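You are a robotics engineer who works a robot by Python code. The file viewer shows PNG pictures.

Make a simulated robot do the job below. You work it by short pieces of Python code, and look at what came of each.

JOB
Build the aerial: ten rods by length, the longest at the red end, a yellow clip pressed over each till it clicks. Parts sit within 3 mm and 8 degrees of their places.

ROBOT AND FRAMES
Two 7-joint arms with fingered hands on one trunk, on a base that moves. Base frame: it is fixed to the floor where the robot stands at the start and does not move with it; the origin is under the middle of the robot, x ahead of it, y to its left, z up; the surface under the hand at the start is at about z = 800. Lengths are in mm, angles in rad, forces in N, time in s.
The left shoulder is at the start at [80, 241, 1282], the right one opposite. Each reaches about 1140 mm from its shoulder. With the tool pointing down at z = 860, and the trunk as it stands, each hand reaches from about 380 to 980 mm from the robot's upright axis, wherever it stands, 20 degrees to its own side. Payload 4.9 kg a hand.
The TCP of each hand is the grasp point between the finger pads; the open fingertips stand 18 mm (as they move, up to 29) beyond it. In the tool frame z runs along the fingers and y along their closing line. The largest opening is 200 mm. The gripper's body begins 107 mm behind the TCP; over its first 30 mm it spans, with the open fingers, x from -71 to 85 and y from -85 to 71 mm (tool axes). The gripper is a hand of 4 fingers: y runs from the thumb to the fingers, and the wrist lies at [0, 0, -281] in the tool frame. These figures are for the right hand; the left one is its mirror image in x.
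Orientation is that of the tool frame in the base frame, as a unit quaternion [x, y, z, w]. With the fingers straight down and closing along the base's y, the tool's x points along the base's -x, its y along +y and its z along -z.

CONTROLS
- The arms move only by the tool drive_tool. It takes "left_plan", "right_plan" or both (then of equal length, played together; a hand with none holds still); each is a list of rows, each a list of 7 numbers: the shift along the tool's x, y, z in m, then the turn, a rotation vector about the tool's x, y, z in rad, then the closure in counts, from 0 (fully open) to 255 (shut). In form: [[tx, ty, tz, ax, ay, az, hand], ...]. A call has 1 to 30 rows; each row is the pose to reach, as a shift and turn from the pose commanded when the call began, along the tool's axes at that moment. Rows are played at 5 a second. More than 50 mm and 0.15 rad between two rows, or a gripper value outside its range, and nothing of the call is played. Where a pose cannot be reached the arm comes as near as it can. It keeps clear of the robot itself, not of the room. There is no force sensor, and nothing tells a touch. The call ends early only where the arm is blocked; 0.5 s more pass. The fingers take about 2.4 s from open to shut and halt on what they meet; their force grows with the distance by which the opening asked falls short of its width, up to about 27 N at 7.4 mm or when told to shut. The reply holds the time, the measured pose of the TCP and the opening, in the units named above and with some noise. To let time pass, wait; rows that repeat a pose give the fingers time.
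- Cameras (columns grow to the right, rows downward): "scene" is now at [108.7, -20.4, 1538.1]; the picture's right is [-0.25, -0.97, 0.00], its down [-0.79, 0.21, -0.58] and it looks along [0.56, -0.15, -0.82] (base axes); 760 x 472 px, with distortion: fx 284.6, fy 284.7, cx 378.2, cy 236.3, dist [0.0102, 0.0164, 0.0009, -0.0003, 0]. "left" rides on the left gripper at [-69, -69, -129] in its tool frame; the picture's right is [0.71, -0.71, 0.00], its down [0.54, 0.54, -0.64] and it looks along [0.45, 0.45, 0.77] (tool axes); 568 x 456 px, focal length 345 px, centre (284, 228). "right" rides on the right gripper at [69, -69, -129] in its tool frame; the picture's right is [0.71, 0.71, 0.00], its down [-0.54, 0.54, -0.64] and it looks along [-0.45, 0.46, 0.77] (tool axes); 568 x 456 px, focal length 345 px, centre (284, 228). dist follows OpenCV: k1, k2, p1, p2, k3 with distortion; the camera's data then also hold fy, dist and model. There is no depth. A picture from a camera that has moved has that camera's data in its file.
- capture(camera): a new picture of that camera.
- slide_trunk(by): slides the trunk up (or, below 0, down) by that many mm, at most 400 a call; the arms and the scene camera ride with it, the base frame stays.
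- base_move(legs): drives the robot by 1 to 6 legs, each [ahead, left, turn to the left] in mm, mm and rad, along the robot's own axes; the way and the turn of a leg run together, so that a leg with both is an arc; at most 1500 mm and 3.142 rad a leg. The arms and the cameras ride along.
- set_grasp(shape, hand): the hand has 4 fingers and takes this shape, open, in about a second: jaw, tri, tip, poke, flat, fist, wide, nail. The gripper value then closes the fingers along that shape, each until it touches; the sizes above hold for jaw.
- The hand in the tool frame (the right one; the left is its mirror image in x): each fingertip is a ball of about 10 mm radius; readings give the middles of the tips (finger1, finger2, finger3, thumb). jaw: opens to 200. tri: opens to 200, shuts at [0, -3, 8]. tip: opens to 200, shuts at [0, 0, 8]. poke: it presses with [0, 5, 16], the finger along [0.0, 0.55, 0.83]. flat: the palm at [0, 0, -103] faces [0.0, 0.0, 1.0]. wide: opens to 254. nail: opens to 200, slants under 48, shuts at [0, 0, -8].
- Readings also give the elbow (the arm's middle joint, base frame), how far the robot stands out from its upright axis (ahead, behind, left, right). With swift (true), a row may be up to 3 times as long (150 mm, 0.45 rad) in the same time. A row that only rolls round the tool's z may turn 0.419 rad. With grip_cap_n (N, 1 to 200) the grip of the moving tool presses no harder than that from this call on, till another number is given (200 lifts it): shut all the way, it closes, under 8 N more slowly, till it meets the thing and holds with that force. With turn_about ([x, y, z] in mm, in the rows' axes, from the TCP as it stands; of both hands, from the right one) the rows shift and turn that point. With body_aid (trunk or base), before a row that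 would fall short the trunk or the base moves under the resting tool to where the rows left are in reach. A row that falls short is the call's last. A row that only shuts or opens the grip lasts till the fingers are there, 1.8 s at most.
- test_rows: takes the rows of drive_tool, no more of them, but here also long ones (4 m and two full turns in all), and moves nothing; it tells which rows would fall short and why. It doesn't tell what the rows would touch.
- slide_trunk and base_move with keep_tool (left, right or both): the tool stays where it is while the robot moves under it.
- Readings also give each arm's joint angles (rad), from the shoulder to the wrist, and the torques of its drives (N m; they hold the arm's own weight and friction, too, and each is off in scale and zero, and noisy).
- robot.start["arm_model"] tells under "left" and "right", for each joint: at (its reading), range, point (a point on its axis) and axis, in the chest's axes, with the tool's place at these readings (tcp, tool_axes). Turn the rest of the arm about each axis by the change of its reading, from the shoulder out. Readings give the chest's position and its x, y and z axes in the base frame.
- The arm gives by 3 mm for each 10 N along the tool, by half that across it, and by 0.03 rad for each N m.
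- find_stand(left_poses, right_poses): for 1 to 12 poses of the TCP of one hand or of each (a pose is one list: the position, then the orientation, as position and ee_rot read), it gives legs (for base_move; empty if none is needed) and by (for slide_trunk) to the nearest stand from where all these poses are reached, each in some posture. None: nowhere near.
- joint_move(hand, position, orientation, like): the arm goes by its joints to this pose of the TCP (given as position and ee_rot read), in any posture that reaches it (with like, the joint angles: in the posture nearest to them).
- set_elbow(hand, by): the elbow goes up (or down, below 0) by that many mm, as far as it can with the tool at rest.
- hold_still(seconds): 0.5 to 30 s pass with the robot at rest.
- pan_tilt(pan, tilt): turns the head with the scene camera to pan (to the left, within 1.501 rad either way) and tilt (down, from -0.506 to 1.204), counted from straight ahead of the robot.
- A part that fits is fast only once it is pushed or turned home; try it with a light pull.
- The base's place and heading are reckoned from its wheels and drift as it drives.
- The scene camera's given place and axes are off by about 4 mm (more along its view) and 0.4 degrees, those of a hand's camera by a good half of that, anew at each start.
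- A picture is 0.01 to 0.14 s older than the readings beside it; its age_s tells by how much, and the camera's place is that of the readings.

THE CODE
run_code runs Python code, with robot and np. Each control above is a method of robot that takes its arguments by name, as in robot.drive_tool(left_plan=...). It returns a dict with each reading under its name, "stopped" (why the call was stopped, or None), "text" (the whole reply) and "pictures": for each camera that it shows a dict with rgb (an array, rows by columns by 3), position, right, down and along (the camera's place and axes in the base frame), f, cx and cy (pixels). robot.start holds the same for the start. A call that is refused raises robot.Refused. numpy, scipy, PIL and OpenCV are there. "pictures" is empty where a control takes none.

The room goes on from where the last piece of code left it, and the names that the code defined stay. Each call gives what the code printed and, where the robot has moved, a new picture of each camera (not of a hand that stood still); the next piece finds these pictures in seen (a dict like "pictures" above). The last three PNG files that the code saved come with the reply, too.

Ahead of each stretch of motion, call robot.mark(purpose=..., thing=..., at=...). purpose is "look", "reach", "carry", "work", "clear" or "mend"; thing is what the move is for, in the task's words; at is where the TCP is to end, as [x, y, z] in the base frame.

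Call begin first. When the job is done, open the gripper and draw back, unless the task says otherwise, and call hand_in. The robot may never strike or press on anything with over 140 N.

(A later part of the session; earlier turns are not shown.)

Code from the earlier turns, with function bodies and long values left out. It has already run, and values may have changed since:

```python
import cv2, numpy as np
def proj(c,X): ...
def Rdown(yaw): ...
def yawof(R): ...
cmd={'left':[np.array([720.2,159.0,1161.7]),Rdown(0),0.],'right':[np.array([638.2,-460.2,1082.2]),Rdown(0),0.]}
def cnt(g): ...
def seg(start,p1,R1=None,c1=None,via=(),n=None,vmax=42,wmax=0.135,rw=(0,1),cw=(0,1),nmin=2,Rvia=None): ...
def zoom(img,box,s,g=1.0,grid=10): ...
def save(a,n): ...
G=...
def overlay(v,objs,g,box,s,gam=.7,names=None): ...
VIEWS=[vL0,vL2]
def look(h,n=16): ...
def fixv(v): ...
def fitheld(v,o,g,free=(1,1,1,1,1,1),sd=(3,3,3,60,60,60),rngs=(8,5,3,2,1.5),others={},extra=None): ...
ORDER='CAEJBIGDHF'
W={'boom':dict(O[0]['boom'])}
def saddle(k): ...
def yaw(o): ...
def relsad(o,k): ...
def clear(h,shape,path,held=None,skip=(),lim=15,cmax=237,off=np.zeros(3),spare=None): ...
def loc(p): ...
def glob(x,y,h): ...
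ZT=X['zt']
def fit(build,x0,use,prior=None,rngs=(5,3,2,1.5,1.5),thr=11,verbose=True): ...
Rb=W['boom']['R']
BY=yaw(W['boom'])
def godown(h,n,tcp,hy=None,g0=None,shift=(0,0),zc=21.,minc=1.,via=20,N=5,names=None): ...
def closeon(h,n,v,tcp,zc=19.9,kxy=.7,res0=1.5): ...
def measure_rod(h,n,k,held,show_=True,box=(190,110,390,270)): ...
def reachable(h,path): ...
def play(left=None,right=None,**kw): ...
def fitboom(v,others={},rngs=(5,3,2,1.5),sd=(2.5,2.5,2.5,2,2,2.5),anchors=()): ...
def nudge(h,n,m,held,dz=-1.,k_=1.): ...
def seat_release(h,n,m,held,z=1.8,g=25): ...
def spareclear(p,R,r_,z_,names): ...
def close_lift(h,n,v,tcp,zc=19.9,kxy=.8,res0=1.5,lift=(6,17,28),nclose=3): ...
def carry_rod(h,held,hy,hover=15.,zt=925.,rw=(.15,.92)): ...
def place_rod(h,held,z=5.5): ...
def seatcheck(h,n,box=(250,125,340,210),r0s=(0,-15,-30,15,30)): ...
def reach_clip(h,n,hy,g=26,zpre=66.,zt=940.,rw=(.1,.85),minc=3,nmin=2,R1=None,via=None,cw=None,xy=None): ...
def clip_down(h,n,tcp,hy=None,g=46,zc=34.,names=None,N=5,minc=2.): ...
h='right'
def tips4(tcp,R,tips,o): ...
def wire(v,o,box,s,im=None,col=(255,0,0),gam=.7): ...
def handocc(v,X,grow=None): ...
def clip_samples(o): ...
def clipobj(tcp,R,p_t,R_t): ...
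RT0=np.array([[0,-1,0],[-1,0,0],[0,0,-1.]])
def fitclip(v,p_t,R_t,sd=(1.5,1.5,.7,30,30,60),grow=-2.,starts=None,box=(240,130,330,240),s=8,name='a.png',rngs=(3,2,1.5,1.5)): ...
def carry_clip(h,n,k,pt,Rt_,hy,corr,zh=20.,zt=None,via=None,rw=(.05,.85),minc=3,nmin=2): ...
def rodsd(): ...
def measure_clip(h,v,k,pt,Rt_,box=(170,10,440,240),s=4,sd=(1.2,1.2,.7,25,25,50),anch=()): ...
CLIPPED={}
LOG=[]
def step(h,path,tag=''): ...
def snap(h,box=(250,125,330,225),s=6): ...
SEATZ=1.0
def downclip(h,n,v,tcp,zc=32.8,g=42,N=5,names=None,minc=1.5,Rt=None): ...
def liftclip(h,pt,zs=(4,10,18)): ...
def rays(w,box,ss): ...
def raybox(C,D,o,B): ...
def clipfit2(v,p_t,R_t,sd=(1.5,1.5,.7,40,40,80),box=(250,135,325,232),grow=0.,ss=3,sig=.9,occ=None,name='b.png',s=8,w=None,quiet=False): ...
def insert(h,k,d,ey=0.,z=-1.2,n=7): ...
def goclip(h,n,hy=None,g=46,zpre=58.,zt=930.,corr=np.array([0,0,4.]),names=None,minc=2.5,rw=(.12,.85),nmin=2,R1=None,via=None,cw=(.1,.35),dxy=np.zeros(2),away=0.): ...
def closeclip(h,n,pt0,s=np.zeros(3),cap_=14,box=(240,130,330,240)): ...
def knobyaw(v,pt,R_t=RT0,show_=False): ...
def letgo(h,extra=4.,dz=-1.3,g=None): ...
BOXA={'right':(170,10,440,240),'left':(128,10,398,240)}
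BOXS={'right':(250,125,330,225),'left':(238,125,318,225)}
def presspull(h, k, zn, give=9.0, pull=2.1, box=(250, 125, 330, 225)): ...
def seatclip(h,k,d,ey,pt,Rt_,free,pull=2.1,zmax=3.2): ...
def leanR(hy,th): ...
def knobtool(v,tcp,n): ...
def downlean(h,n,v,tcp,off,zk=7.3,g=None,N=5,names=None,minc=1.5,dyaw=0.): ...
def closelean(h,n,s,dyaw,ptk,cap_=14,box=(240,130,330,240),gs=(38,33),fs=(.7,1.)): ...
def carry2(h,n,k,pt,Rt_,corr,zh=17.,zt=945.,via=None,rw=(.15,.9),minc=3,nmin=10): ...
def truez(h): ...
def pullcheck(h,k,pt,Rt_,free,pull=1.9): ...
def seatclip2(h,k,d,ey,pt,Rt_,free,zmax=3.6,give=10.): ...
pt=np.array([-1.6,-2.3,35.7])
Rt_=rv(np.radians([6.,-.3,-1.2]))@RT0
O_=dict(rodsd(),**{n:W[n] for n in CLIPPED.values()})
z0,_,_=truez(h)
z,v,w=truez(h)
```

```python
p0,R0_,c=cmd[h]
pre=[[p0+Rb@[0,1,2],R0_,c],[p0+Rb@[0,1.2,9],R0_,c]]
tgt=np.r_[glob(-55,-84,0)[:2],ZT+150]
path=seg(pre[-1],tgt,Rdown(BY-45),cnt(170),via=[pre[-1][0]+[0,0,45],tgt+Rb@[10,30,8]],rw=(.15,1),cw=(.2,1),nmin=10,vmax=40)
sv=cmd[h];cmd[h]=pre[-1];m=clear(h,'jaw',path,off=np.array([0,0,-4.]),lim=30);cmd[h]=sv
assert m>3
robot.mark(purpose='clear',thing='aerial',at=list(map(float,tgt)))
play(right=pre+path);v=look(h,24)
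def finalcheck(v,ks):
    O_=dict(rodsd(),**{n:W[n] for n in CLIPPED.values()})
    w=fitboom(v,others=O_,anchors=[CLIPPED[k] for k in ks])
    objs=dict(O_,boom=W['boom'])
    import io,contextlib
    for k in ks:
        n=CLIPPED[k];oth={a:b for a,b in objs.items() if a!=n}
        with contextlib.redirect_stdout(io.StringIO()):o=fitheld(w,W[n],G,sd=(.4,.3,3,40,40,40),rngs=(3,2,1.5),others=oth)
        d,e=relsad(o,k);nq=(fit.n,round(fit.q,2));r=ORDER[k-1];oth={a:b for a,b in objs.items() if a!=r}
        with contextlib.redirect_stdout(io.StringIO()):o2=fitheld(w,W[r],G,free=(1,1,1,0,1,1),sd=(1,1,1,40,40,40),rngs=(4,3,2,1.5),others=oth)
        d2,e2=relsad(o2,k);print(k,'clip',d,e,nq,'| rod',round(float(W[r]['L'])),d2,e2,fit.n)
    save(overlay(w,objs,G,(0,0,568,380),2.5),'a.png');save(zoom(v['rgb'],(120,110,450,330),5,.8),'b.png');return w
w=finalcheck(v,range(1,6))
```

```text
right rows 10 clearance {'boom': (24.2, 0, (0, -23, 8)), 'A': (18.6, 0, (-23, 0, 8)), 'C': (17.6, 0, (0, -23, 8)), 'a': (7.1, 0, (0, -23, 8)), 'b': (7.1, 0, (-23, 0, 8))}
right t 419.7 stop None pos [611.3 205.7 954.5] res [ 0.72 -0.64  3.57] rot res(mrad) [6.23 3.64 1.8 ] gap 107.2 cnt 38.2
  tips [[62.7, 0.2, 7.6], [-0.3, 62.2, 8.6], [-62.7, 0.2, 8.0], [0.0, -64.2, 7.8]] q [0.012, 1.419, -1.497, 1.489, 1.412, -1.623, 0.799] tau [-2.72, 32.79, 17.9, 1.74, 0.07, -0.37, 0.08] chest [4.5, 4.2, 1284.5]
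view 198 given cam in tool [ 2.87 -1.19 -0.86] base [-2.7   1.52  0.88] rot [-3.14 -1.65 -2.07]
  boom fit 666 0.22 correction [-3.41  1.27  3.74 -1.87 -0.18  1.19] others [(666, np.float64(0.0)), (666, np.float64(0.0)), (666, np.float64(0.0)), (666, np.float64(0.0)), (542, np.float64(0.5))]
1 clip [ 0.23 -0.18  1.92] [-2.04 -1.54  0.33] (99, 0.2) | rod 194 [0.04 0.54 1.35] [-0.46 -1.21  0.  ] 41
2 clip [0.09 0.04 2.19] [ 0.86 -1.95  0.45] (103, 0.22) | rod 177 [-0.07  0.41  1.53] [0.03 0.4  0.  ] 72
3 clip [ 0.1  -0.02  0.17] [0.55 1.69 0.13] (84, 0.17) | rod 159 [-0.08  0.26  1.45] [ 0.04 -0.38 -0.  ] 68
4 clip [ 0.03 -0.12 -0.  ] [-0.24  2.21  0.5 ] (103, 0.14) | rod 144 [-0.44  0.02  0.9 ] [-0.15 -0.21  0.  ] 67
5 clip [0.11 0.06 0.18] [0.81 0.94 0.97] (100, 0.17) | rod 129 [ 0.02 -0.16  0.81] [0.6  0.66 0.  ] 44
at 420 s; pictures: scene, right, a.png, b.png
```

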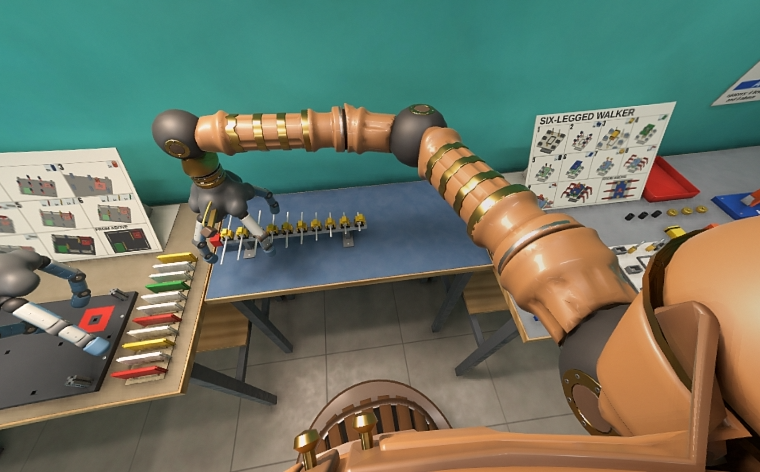

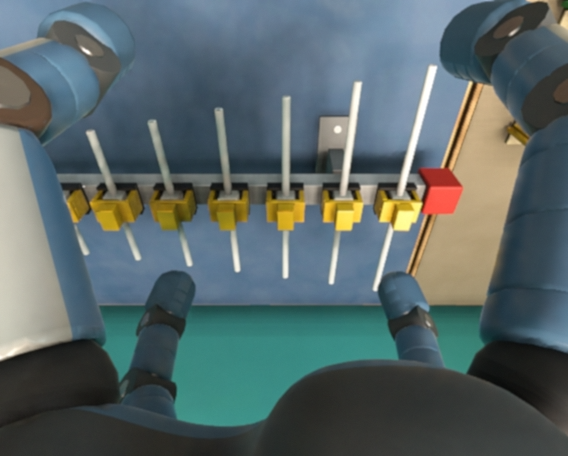

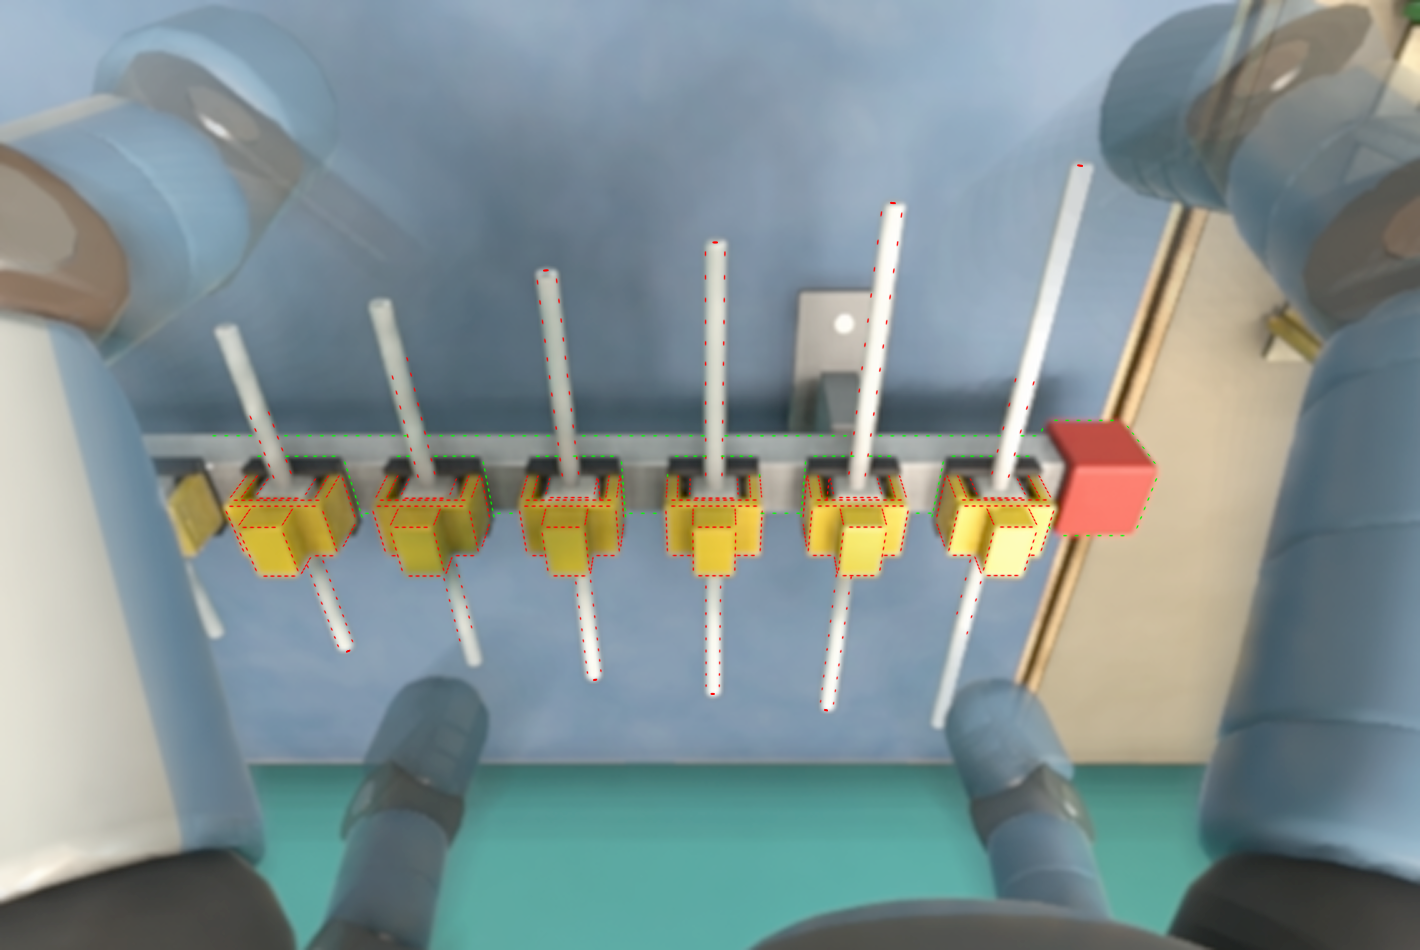

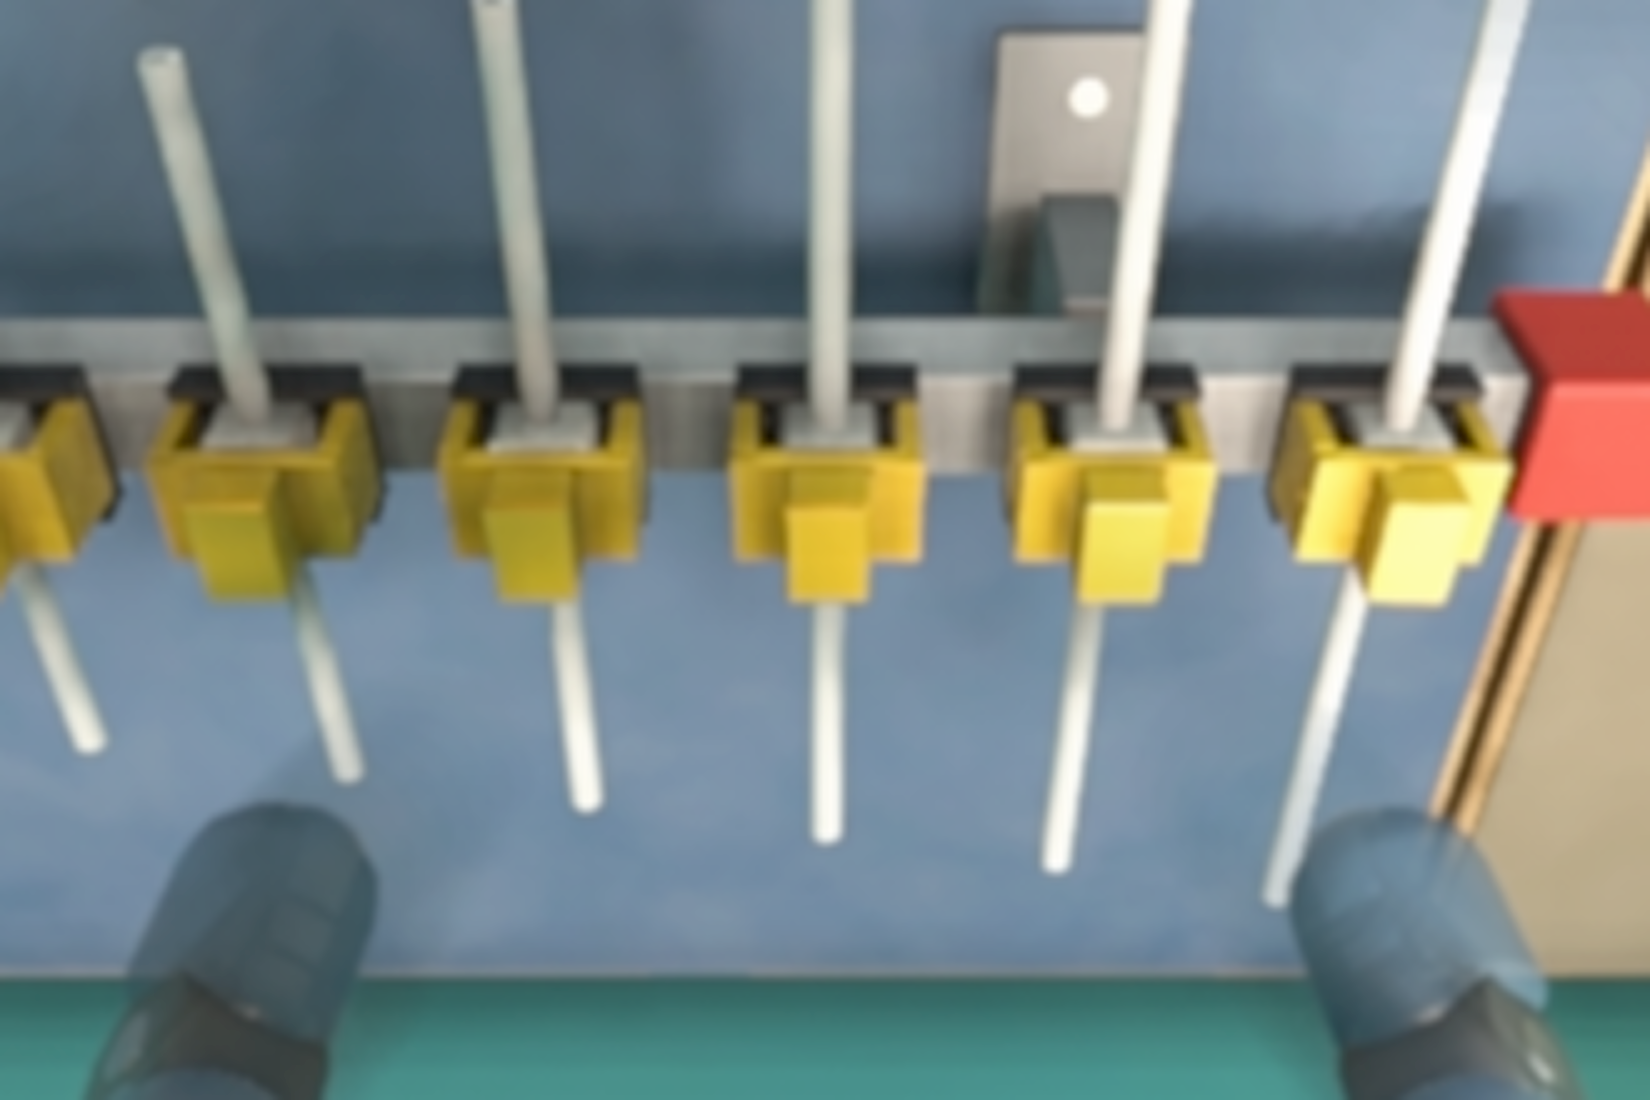

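```python
h='right'
tgt=np.r_[glob(-55,-294,0)[:2],ZT+150]
print(cmd[h], tgt)
robot.mark(purpose='clear',thing='aerial',at=[float(x) for x in tgt])
r=play(right=seg(cmd[h], tgt))
v=look(h,24)
finalcheck(v,range(6,11))
```

```text
[array([610.58, 206.34, 950.93]), array([[-0.62,  0.79,  0.  ],
       [ 0.79,  0.62,  0.  ],
       [ 0.  ,  0.  , -1.  ]]), np.float64(38.25)] [585.16  -2.11 950.93]
right t 422.2 stop None pos [584.6  -2.1 952.5] res [-0.56  0.01  1.57] rot res(mrad) [6.23 3.64 1.8 ] gap 169.3 cnt 38.2
  tips [[93.5, 1.0, 9.4], [0.3, 94.6, 8.8], [-93.9, -0.8, 8.4], [0.4, -95.3, 9.0]] q [0.487, 1.395, -1.546, 1.941, 1.415, -1.648, 0.778] tau [-3.31, 28.07, 17.72, 0.86, 0.01, -0.41, 0.04] chest [3.8, 2.5, 1282.9]
view 199 given cam in tool [ 0.51 -2.    0.12] base [-1.89 -0.83 -0.12] rot [-0.28 -2.68 -0.72]
  boom fit 597 0.24 correction [-1.8   0.36  3.84  0.48  0.44  2.58] others [(597, np.float64(0.0)), (597, np.float64(0.0)), (598, np.float64(0.0)), (598, np.float64(0.0)), (597, np.float64(0.0))]
6 clip [ 0.16 -0.22  1.39] [-1.37 -0.97  0.04] (100, 0.2) | rod 115 [0.09 0.02 1.08] [0.43 0.78 0.  ] 66
7 clip [-0.04  0.14  2.02] [ 0.55 -1.5   0.66] (101, 0.26) | rod 101 [-0.06 -0.2   1.42] [0.16 0.67 0.  ] 69
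8 clip [ 0.12 -0.01  1.06] [-0.74 -0.53  0.01] (85, 0.2) | rod 90 [0.83 0.42 1.14] [0.02 1.57 0.  ] 58
9 clip [0.1  0.08 0.64] [-1.26  0.08 -0.1 ] (104, 0.22) | rod 80 [-0.24  0.06  0.87] [ 0.19 -0.   -0.  ] 61
10 clip [-0.25 -0.25 -0.07] [ 0.45 -0.46  0.75] (35, 0.23) | rod 69 [-0.26  0.67  0.6 ] [ 0.43 -0.37 -0.  ] 53
at 422 s; pictures: scene, right, a.png, b.png
```

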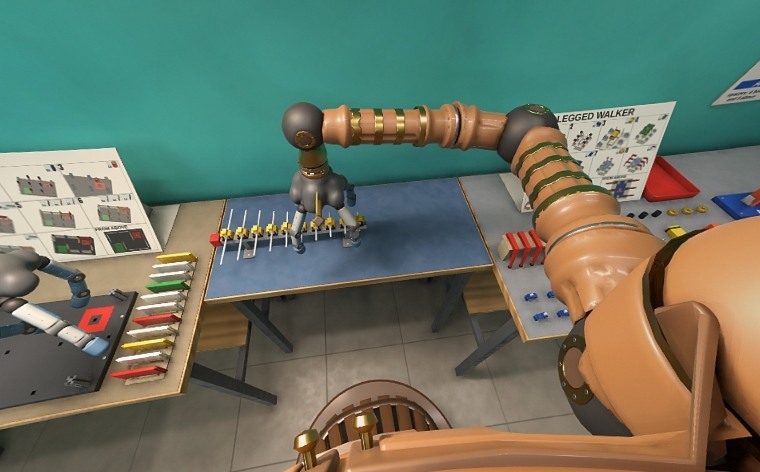

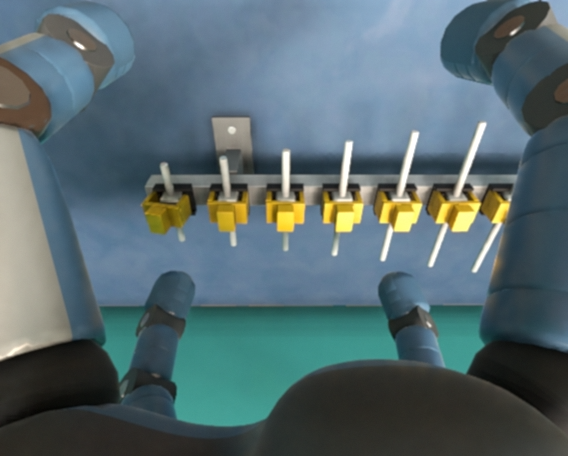

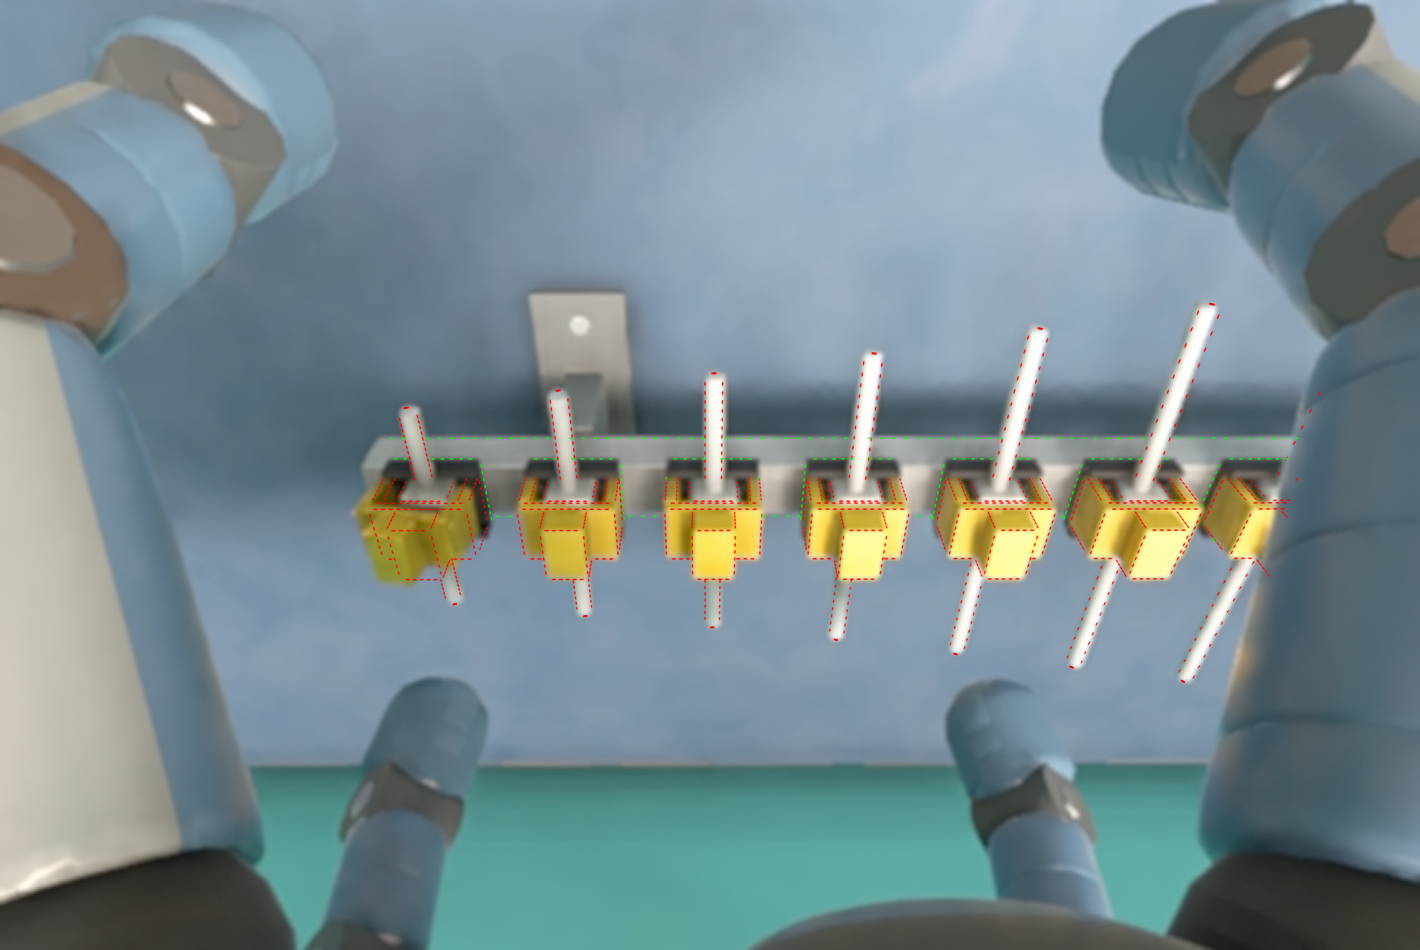

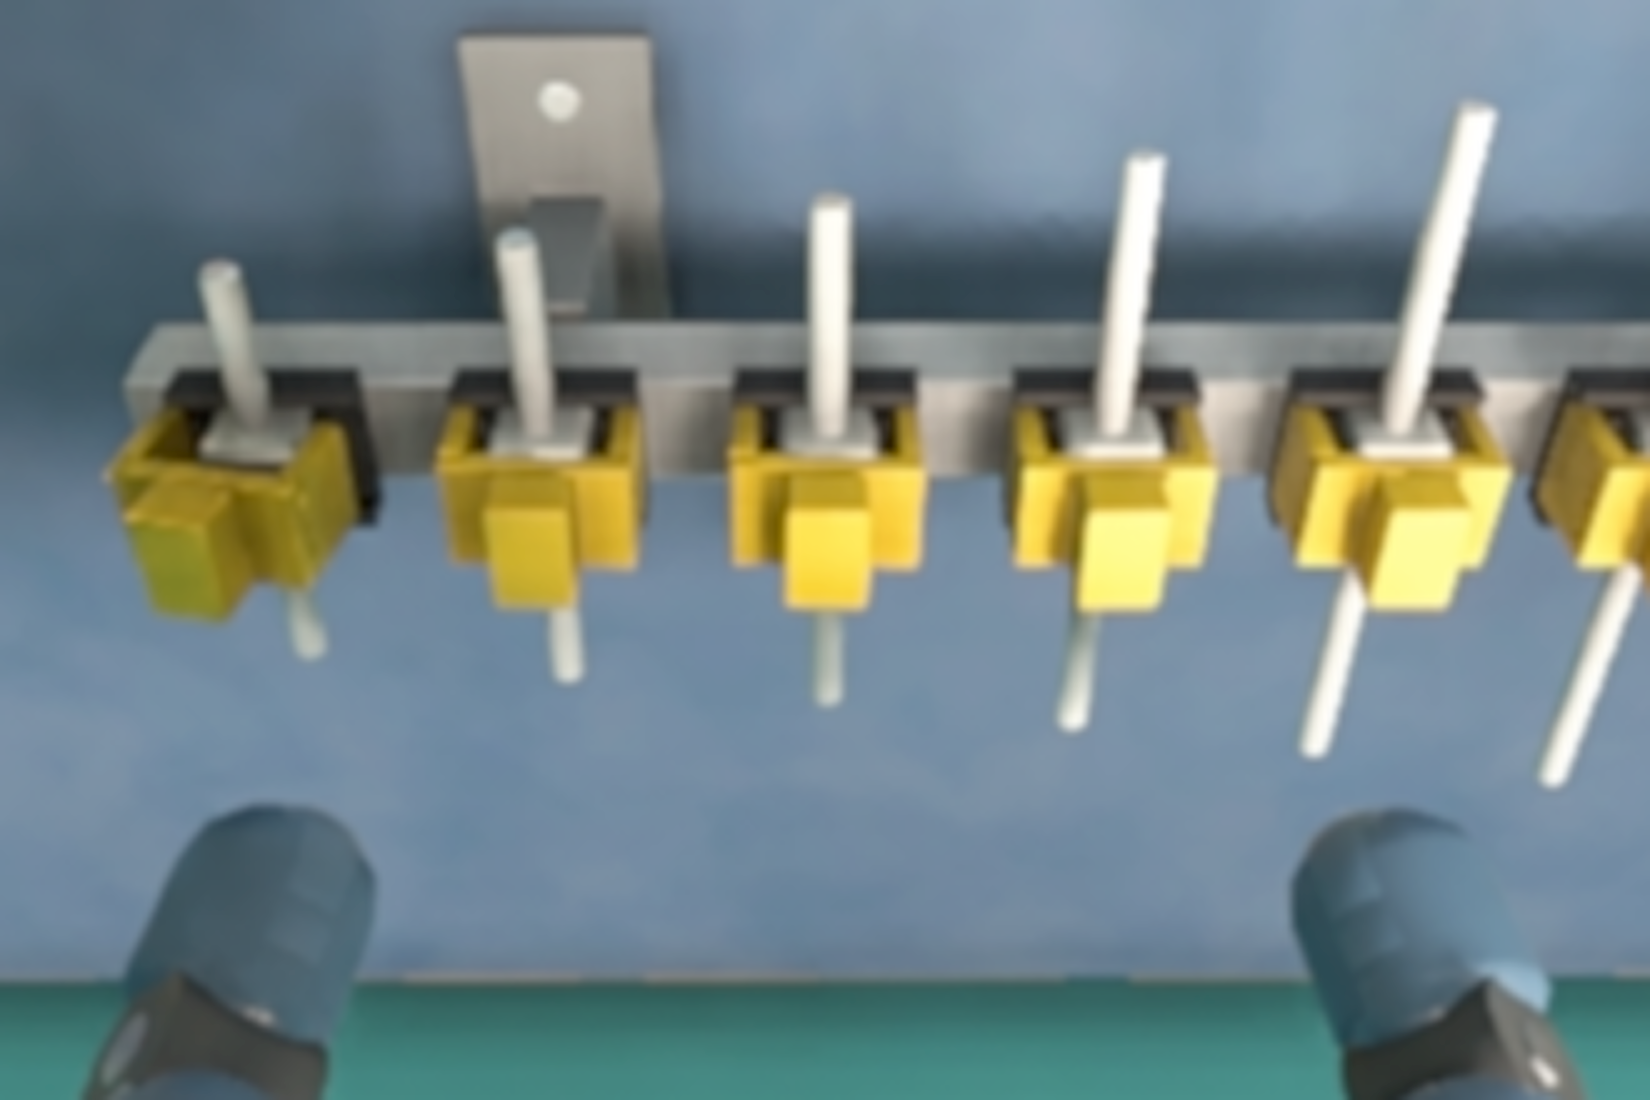

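```python
import inspect
print(RT0,BOXA,BOXS,len(VIEWS))
for i,vv in enumerate(VIEWS):
    if i>105: print(i,vv.get('hand'),np.round(loc(vv['tcp'][0]),0) if 'tcp' in vv else None, round(yawof(vv['tcp'][1])) if 'tcp' in vv else None)
```

```text
[[ 0. -1.  0.]
 [-1.  0.  0.]
 [ 0.  0. -1.]] {'right': (170, 10, 440, 240), 'left': (128, 10, 398, 240)} {'right': (250, 125, 330, 225), 'left': (238, 125, 318, 225)} 200
106 right [  30. -296.   10.] -7
107 right [  30. -305.   38.] -7
108 right [-113. -635.  -12.] -89
109 right [-110. -634.  -47.] -90
110 right [-111. -635.  -22.] -90
111 right [   2. -338.   36.] -3
112 right [   1. -337.   23.] -3
113 right [   2. -337.   19.] -2
114 right [   3. -337.   41.] -2
115 right [ -19. -359.   77.] -3
116 right [-108. -430.   -0.] -14
117 right [-105. -428.  -32.] -14
118 right [-102. -428.  -35.] -13
119 right [-102. -428.  -35.] -14
120 right [-105. -430.  -14.] -14
121 right [  -0. -377.   51.] -97
122 right [   1. -379.   38.] -97
123 right [   0. -379.   31.] -97
124 right [   0. -379.   31.] -97
125 right [   1. -379.   31.] -97
126 right [   1. -380.   35.] -97
127 right [   1. -378.   31.] -97
128 right [   1. -379.   32.] -97
129 right [   0. -379.   32.] -97
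130 right [ -76. -528.  -11.] -25
131 right [ -78. -530.  -35.] -24
132 right [ -77. -529.  -34.] -24
133 right [ -77. -530.  -29.] -24
134 right [   1. -336.   47.] -99
135 right [   2. -336.   31.] -99
136 right [   2. -337.   31.] -99
137 right [ -56. -585.  -11.] -2
138 right [ -58. -582.  -36.] -3
139 right [ -57. -583.  -35.] -3
140 right [   1. -295.   47.] -99
141 right [   1. -295.   30.] -99
142 right [   1. -295.   30.] -99
143 right [   1. -294.   33.] -99
144 right [   7. -576.   -9.] -107
145 right [   6. -576.  -33.] -109
146 right [   5. -577.  -35.] -109
147 right [  -0. -254.   47.] -97
148 right [   2. -255.   32.] -97
149 right [   2. -255.   33.] -97
150 right [  56. -604.   -9.] -30
151 right [  56. -604.  -34.] -28
152 right [  56. -602.  -33.] -28
153 right [   0. -211.   46.] -98
154 right [   2. -210.   34.] -98
155 right [   2. -211.   34.] -98
156 right [ 108. -583.  -18.] -7
157 right [  84. -583.  -43.] -7
158 right [ 134. -582.  -33.] -11
159 right [ 136. -579.  -35.] -11
160 right [   1. -169.   47.] -96
161 right [   2. -169.   30.] -96
162 right [   2. -169.   30.] -96
163 right [ 139. -225.   -9.] -80
164 right [ 141. -224.  -36.] -81
165 right [ 146. -223.  -35.] -79
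166 right [ 145. -223.  -22.] -79
167 right [  -0. -126.   50.] -97
168 right [   1. -128.   32.] -97
169 right [   1. -128.   32.] -97
170 right [ 146. -161.  -12.] -101
171 right [ 147. -159.  -35.] -101
172 right [ 149. -159.  -35.] -99
173 right [ 147. -159.  -25.] -98
174 right [ -0. -85.  47.] -96
175 right [  1. -86.  35.] -97
176 right [  1. -84.  39.] -97
177 right [  2. -84.  33.] -97
178 right [  3. -84.  33.] -97
179 right [ 144. -110.  -13.] -98
180 right [ 148. -109.  -32.] -98
181 right [ 147. -104.  -33.] -97
182 right [ 147. -107.  -23.] -97
183 right [ -1. -41.  47.] -97
184 right [  1. -43.  32.] -97
185 right [  1. -43.  32.] -97
186 right [  1. -43.  32.] -97
187 right [ -1. -42.  34.] -97
188 right [143. -64. -11.] -97
189 right [144. -64. -35.] -97
190 right [148. -63. -33.] -98
191 right [146. -65. -23.] -98
192 right [ 1. -1. 50.] -98
193 right [ 0. -2. 34.] -99
194 right [ 0. -2. 33.] -99
195 right [ 1.  0. 33.] -99
196 right [ 1.  0. 33.] -99
197 right [-0. -2. 37.] -99
198 right [-54. -85.  88.] -52
199 right [ -56. -294.   86.] -52
at 422 s; pictures: none, as the robot has not moved
```

```python
import io,contextlib
def crop(i,k=10,half=60,s=3.3):
    vv=VIEWS[i];w=fixv(vv);u=proj(w,(saddle(k)+[0,0,10-3.5])[None])[0]
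    x0=int(np.clip(u[0]-half,0,568-2*half));y0=int(np.clip(u[1]-half,0,456-2*half))
    im=zoom(vv['rgb'],(x0,y0,x0+2*half,y0+2*half),s,.7).copy();cv2.putText(im,str(i),(5,25),0,.8,(255,0,0),2);return im
ids=[127,128,129,134,135,136,140,141,143,147,153,199]
ims=[crop(i) for i in ids]
save(np.vstack([np.hstack(ims[j:j+4]) for j in (0,4,8)]),'a.png')
```

```text
at 422 s; pictures: a.png
```

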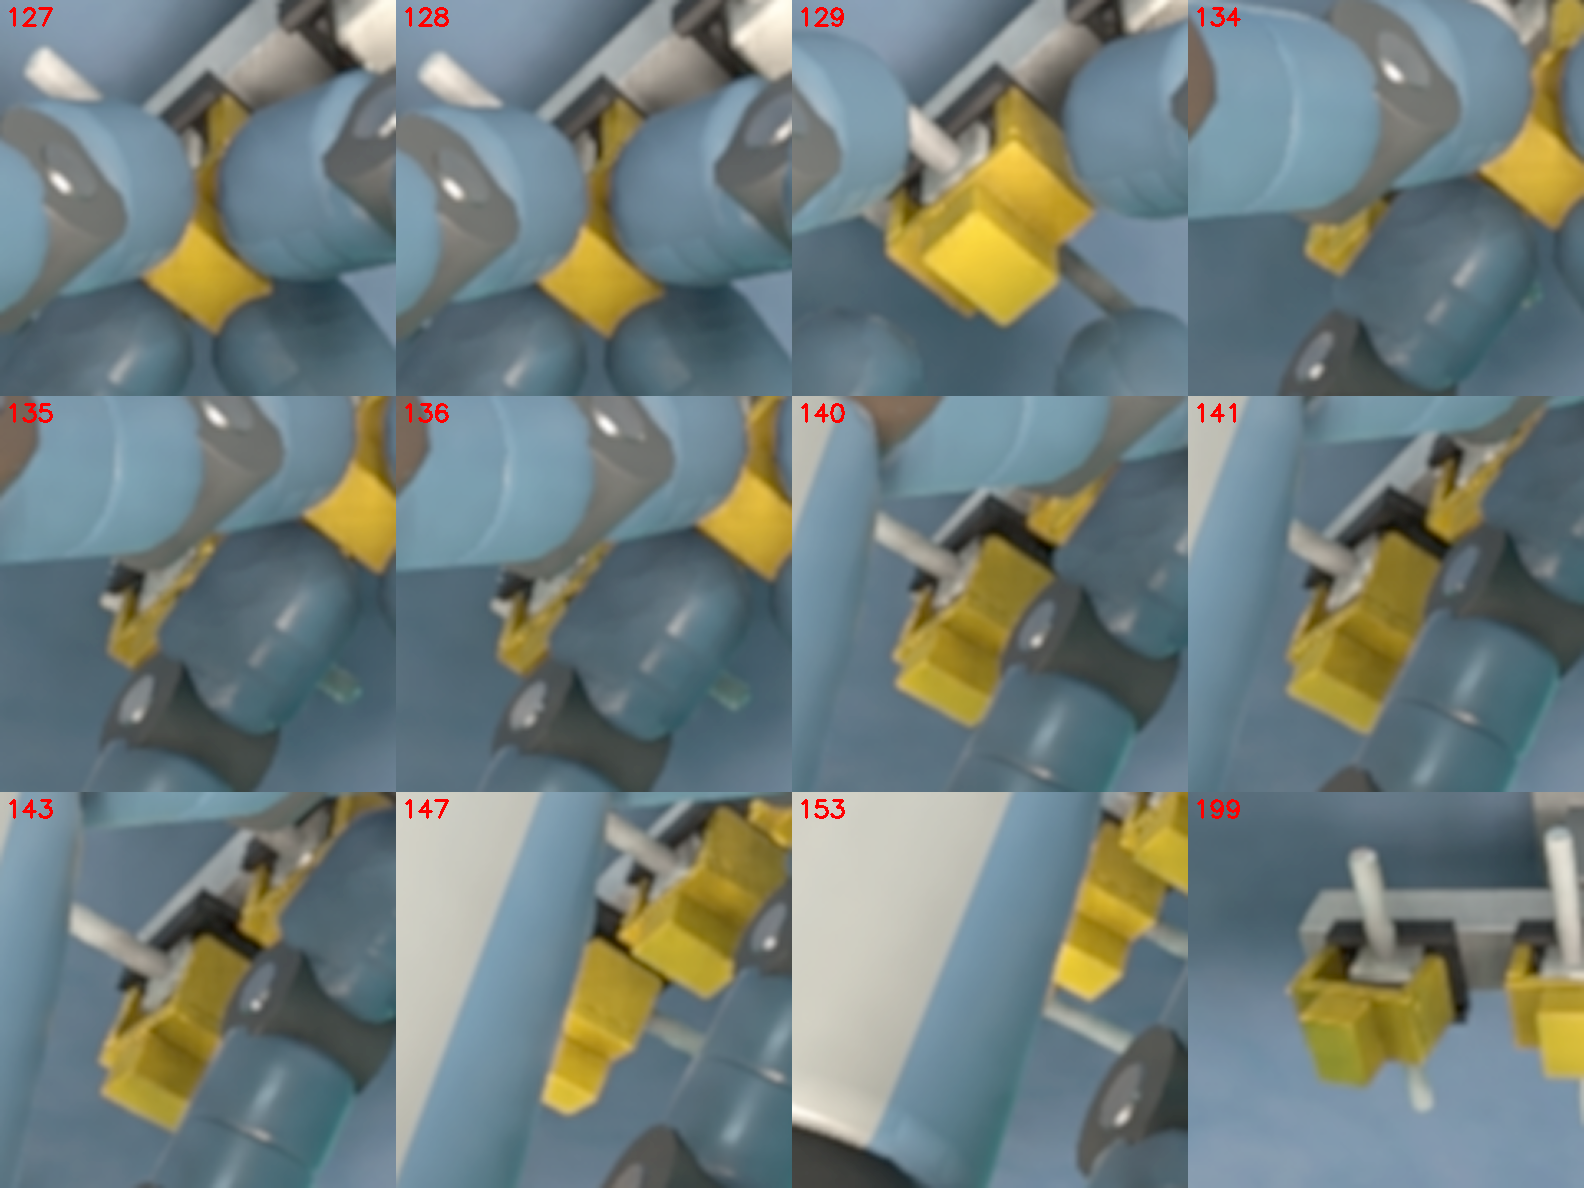

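```python
print(finalcheck.__code__.co_filename, letgo.__code__.co_filename, seatclip.__code__.co_filename)
import linecache
ks=[k for k in linecache.cache if k.startswith(finalcheck.__code__.co_filename[:4])]
print(len(ks),ks[-5:])
print(len(LOG))
for L_ in LOG: print(L_[0],np.round(loc(L_[1]),1),np.round(L_[2]-L_[1],1),L_[3][:4])
```

```text
code252 code198 code211
261 ['code256', 'code257', 'code258', 'code259', 'code260']
125
Traceback (most recent call last):
  File "code260", line 6, in <module>
    for L_ in LOG: print(L_[0],np.round(loc(L_[1]),1),np.round(L_[2]-L_[1],1),L_[3][:4])
                                        ~~~^^^^^^^
  File "code38", line 4, in loc
    def loc(p):return Rb.T@(np.array(p)-W['boom']['p'])
                            ~~~~~~~~~~~^~~~~~~~~~~~~~~
TypeError: unsupported operand type(s) for -: 'dict' and 'float'
at 422 s; pictures: none, as the robot has not moved
```

```python
for i in range(194,216):
    k='code%d'%i
    if k in linecache.cache:
        src=''.join(linecache.cache[k][2])
        # leave out the helper bodies
        out=[];skip=False
        for ln in src.split('\n'):
            if ln.startswith('def '):skip=True;out.append(ln[:60]+' ...');continue
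            if skip and (ln.startswith(' ') or ln==''):continue
            skip=False;out.append(ln)
        print('#',k);print('\n'.join(out))
```

```text
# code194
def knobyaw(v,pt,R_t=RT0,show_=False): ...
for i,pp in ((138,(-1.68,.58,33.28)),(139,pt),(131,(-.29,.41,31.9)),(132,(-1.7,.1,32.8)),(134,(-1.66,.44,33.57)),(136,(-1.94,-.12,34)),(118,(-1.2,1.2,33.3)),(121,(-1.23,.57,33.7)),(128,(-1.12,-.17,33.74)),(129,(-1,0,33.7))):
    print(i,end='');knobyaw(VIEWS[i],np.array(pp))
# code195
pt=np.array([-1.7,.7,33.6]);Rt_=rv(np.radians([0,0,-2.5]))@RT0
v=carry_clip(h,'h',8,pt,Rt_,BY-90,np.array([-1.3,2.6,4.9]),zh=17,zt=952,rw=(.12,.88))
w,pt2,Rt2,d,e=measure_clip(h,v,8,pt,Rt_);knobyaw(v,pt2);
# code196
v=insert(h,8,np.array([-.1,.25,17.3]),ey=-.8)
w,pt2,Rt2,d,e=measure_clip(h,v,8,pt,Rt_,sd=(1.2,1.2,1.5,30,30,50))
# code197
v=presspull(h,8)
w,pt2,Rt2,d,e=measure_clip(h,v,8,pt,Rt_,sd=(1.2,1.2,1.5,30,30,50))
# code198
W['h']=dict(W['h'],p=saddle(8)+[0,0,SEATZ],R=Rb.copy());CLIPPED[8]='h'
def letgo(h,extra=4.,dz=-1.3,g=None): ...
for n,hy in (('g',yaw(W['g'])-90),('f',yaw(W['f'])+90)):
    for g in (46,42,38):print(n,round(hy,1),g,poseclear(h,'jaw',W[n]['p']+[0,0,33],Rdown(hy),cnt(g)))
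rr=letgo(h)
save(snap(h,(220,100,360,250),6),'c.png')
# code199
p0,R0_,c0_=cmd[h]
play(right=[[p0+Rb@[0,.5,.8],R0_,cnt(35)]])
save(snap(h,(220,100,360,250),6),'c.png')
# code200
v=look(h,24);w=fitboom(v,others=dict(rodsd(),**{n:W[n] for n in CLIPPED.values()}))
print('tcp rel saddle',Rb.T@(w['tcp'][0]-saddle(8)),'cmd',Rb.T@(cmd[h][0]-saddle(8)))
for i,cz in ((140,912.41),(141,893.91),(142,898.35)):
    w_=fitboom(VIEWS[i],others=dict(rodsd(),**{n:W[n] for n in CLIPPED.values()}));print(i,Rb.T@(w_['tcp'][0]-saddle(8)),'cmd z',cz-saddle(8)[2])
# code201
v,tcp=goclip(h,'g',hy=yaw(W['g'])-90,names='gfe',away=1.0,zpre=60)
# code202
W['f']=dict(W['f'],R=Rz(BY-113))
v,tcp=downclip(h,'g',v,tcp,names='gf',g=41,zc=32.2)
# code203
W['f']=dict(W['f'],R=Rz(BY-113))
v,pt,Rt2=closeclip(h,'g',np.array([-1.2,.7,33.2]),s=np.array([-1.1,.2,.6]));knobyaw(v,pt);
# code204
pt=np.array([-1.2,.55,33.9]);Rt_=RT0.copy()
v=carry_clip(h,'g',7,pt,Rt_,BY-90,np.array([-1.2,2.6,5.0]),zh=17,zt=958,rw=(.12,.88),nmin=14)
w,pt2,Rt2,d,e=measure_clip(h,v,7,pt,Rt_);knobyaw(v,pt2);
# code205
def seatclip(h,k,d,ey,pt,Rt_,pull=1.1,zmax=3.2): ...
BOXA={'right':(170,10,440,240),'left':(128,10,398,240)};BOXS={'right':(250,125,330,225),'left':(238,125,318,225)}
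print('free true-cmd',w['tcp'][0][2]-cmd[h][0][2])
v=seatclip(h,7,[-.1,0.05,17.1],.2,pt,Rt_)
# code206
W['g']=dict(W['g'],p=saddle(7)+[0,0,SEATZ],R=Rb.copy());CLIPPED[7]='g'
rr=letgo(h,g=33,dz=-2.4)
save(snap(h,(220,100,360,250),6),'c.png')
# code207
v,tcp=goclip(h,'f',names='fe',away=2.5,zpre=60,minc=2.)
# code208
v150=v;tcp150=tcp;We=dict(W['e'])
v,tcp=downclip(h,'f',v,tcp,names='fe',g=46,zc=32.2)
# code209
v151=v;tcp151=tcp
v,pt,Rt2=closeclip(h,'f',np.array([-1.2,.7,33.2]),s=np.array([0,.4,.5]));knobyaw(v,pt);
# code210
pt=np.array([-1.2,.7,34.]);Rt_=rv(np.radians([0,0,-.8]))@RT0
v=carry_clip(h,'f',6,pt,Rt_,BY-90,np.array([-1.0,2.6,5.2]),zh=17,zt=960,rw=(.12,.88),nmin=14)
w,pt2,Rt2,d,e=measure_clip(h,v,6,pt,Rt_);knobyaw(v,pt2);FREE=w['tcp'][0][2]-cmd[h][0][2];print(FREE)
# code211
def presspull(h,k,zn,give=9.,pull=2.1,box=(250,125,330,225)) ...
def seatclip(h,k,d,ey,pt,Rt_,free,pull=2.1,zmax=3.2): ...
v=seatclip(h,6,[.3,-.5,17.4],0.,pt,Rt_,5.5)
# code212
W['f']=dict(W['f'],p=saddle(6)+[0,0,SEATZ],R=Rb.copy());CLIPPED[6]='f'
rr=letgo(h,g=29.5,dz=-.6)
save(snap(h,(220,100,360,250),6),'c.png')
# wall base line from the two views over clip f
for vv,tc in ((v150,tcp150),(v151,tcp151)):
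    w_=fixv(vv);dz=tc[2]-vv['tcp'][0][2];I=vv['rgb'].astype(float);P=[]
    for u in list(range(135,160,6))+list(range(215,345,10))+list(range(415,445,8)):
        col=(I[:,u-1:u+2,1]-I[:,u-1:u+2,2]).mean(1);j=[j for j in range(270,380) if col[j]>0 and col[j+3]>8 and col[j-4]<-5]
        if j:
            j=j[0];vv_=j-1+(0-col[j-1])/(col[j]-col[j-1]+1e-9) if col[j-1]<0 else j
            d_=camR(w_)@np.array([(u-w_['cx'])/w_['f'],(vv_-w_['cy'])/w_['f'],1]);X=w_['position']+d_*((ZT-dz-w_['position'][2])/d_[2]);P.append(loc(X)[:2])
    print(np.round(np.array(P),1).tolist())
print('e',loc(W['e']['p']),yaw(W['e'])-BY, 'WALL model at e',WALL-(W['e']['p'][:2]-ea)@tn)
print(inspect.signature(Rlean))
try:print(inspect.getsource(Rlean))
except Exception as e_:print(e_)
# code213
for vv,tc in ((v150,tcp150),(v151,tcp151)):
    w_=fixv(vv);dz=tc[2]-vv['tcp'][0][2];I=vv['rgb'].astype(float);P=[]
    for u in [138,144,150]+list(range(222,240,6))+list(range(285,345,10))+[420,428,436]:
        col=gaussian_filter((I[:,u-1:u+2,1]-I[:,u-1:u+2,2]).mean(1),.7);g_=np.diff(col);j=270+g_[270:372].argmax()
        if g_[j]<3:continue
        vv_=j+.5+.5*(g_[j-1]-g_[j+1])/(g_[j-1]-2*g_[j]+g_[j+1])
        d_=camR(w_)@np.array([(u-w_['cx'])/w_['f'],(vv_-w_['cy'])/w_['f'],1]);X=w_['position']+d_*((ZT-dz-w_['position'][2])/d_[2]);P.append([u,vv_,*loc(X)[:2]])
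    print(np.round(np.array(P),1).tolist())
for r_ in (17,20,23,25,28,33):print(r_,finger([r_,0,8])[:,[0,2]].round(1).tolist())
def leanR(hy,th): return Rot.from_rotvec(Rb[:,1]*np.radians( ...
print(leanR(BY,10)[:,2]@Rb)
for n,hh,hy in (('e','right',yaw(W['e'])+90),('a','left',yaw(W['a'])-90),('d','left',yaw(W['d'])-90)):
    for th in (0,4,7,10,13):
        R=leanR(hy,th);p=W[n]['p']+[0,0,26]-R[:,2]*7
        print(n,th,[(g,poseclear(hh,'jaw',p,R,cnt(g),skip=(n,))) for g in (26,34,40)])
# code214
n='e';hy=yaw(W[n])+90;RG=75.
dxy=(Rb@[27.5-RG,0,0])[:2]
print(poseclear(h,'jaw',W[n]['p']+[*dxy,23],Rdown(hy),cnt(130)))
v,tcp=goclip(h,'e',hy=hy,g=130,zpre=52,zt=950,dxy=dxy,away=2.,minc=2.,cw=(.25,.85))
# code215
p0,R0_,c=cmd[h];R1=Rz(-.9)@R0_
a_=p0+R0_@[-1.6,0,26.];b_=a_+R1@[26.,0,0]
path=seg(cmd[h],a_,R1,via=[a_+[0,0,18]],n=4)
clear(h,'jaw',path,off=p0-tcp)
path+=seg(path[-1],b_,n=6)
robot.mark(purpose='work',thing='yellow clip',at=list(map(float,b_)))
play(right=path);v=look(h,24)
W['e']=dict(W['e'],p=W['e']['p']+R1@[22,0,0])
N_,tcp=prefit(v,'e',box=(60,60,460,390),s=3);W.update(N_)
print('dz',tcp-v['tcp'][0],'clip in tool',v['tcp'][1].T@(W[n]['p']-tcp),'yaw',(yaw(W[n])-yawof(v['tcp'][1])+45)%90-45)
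at 422 s; pictures: none, as the robot has not moved
```

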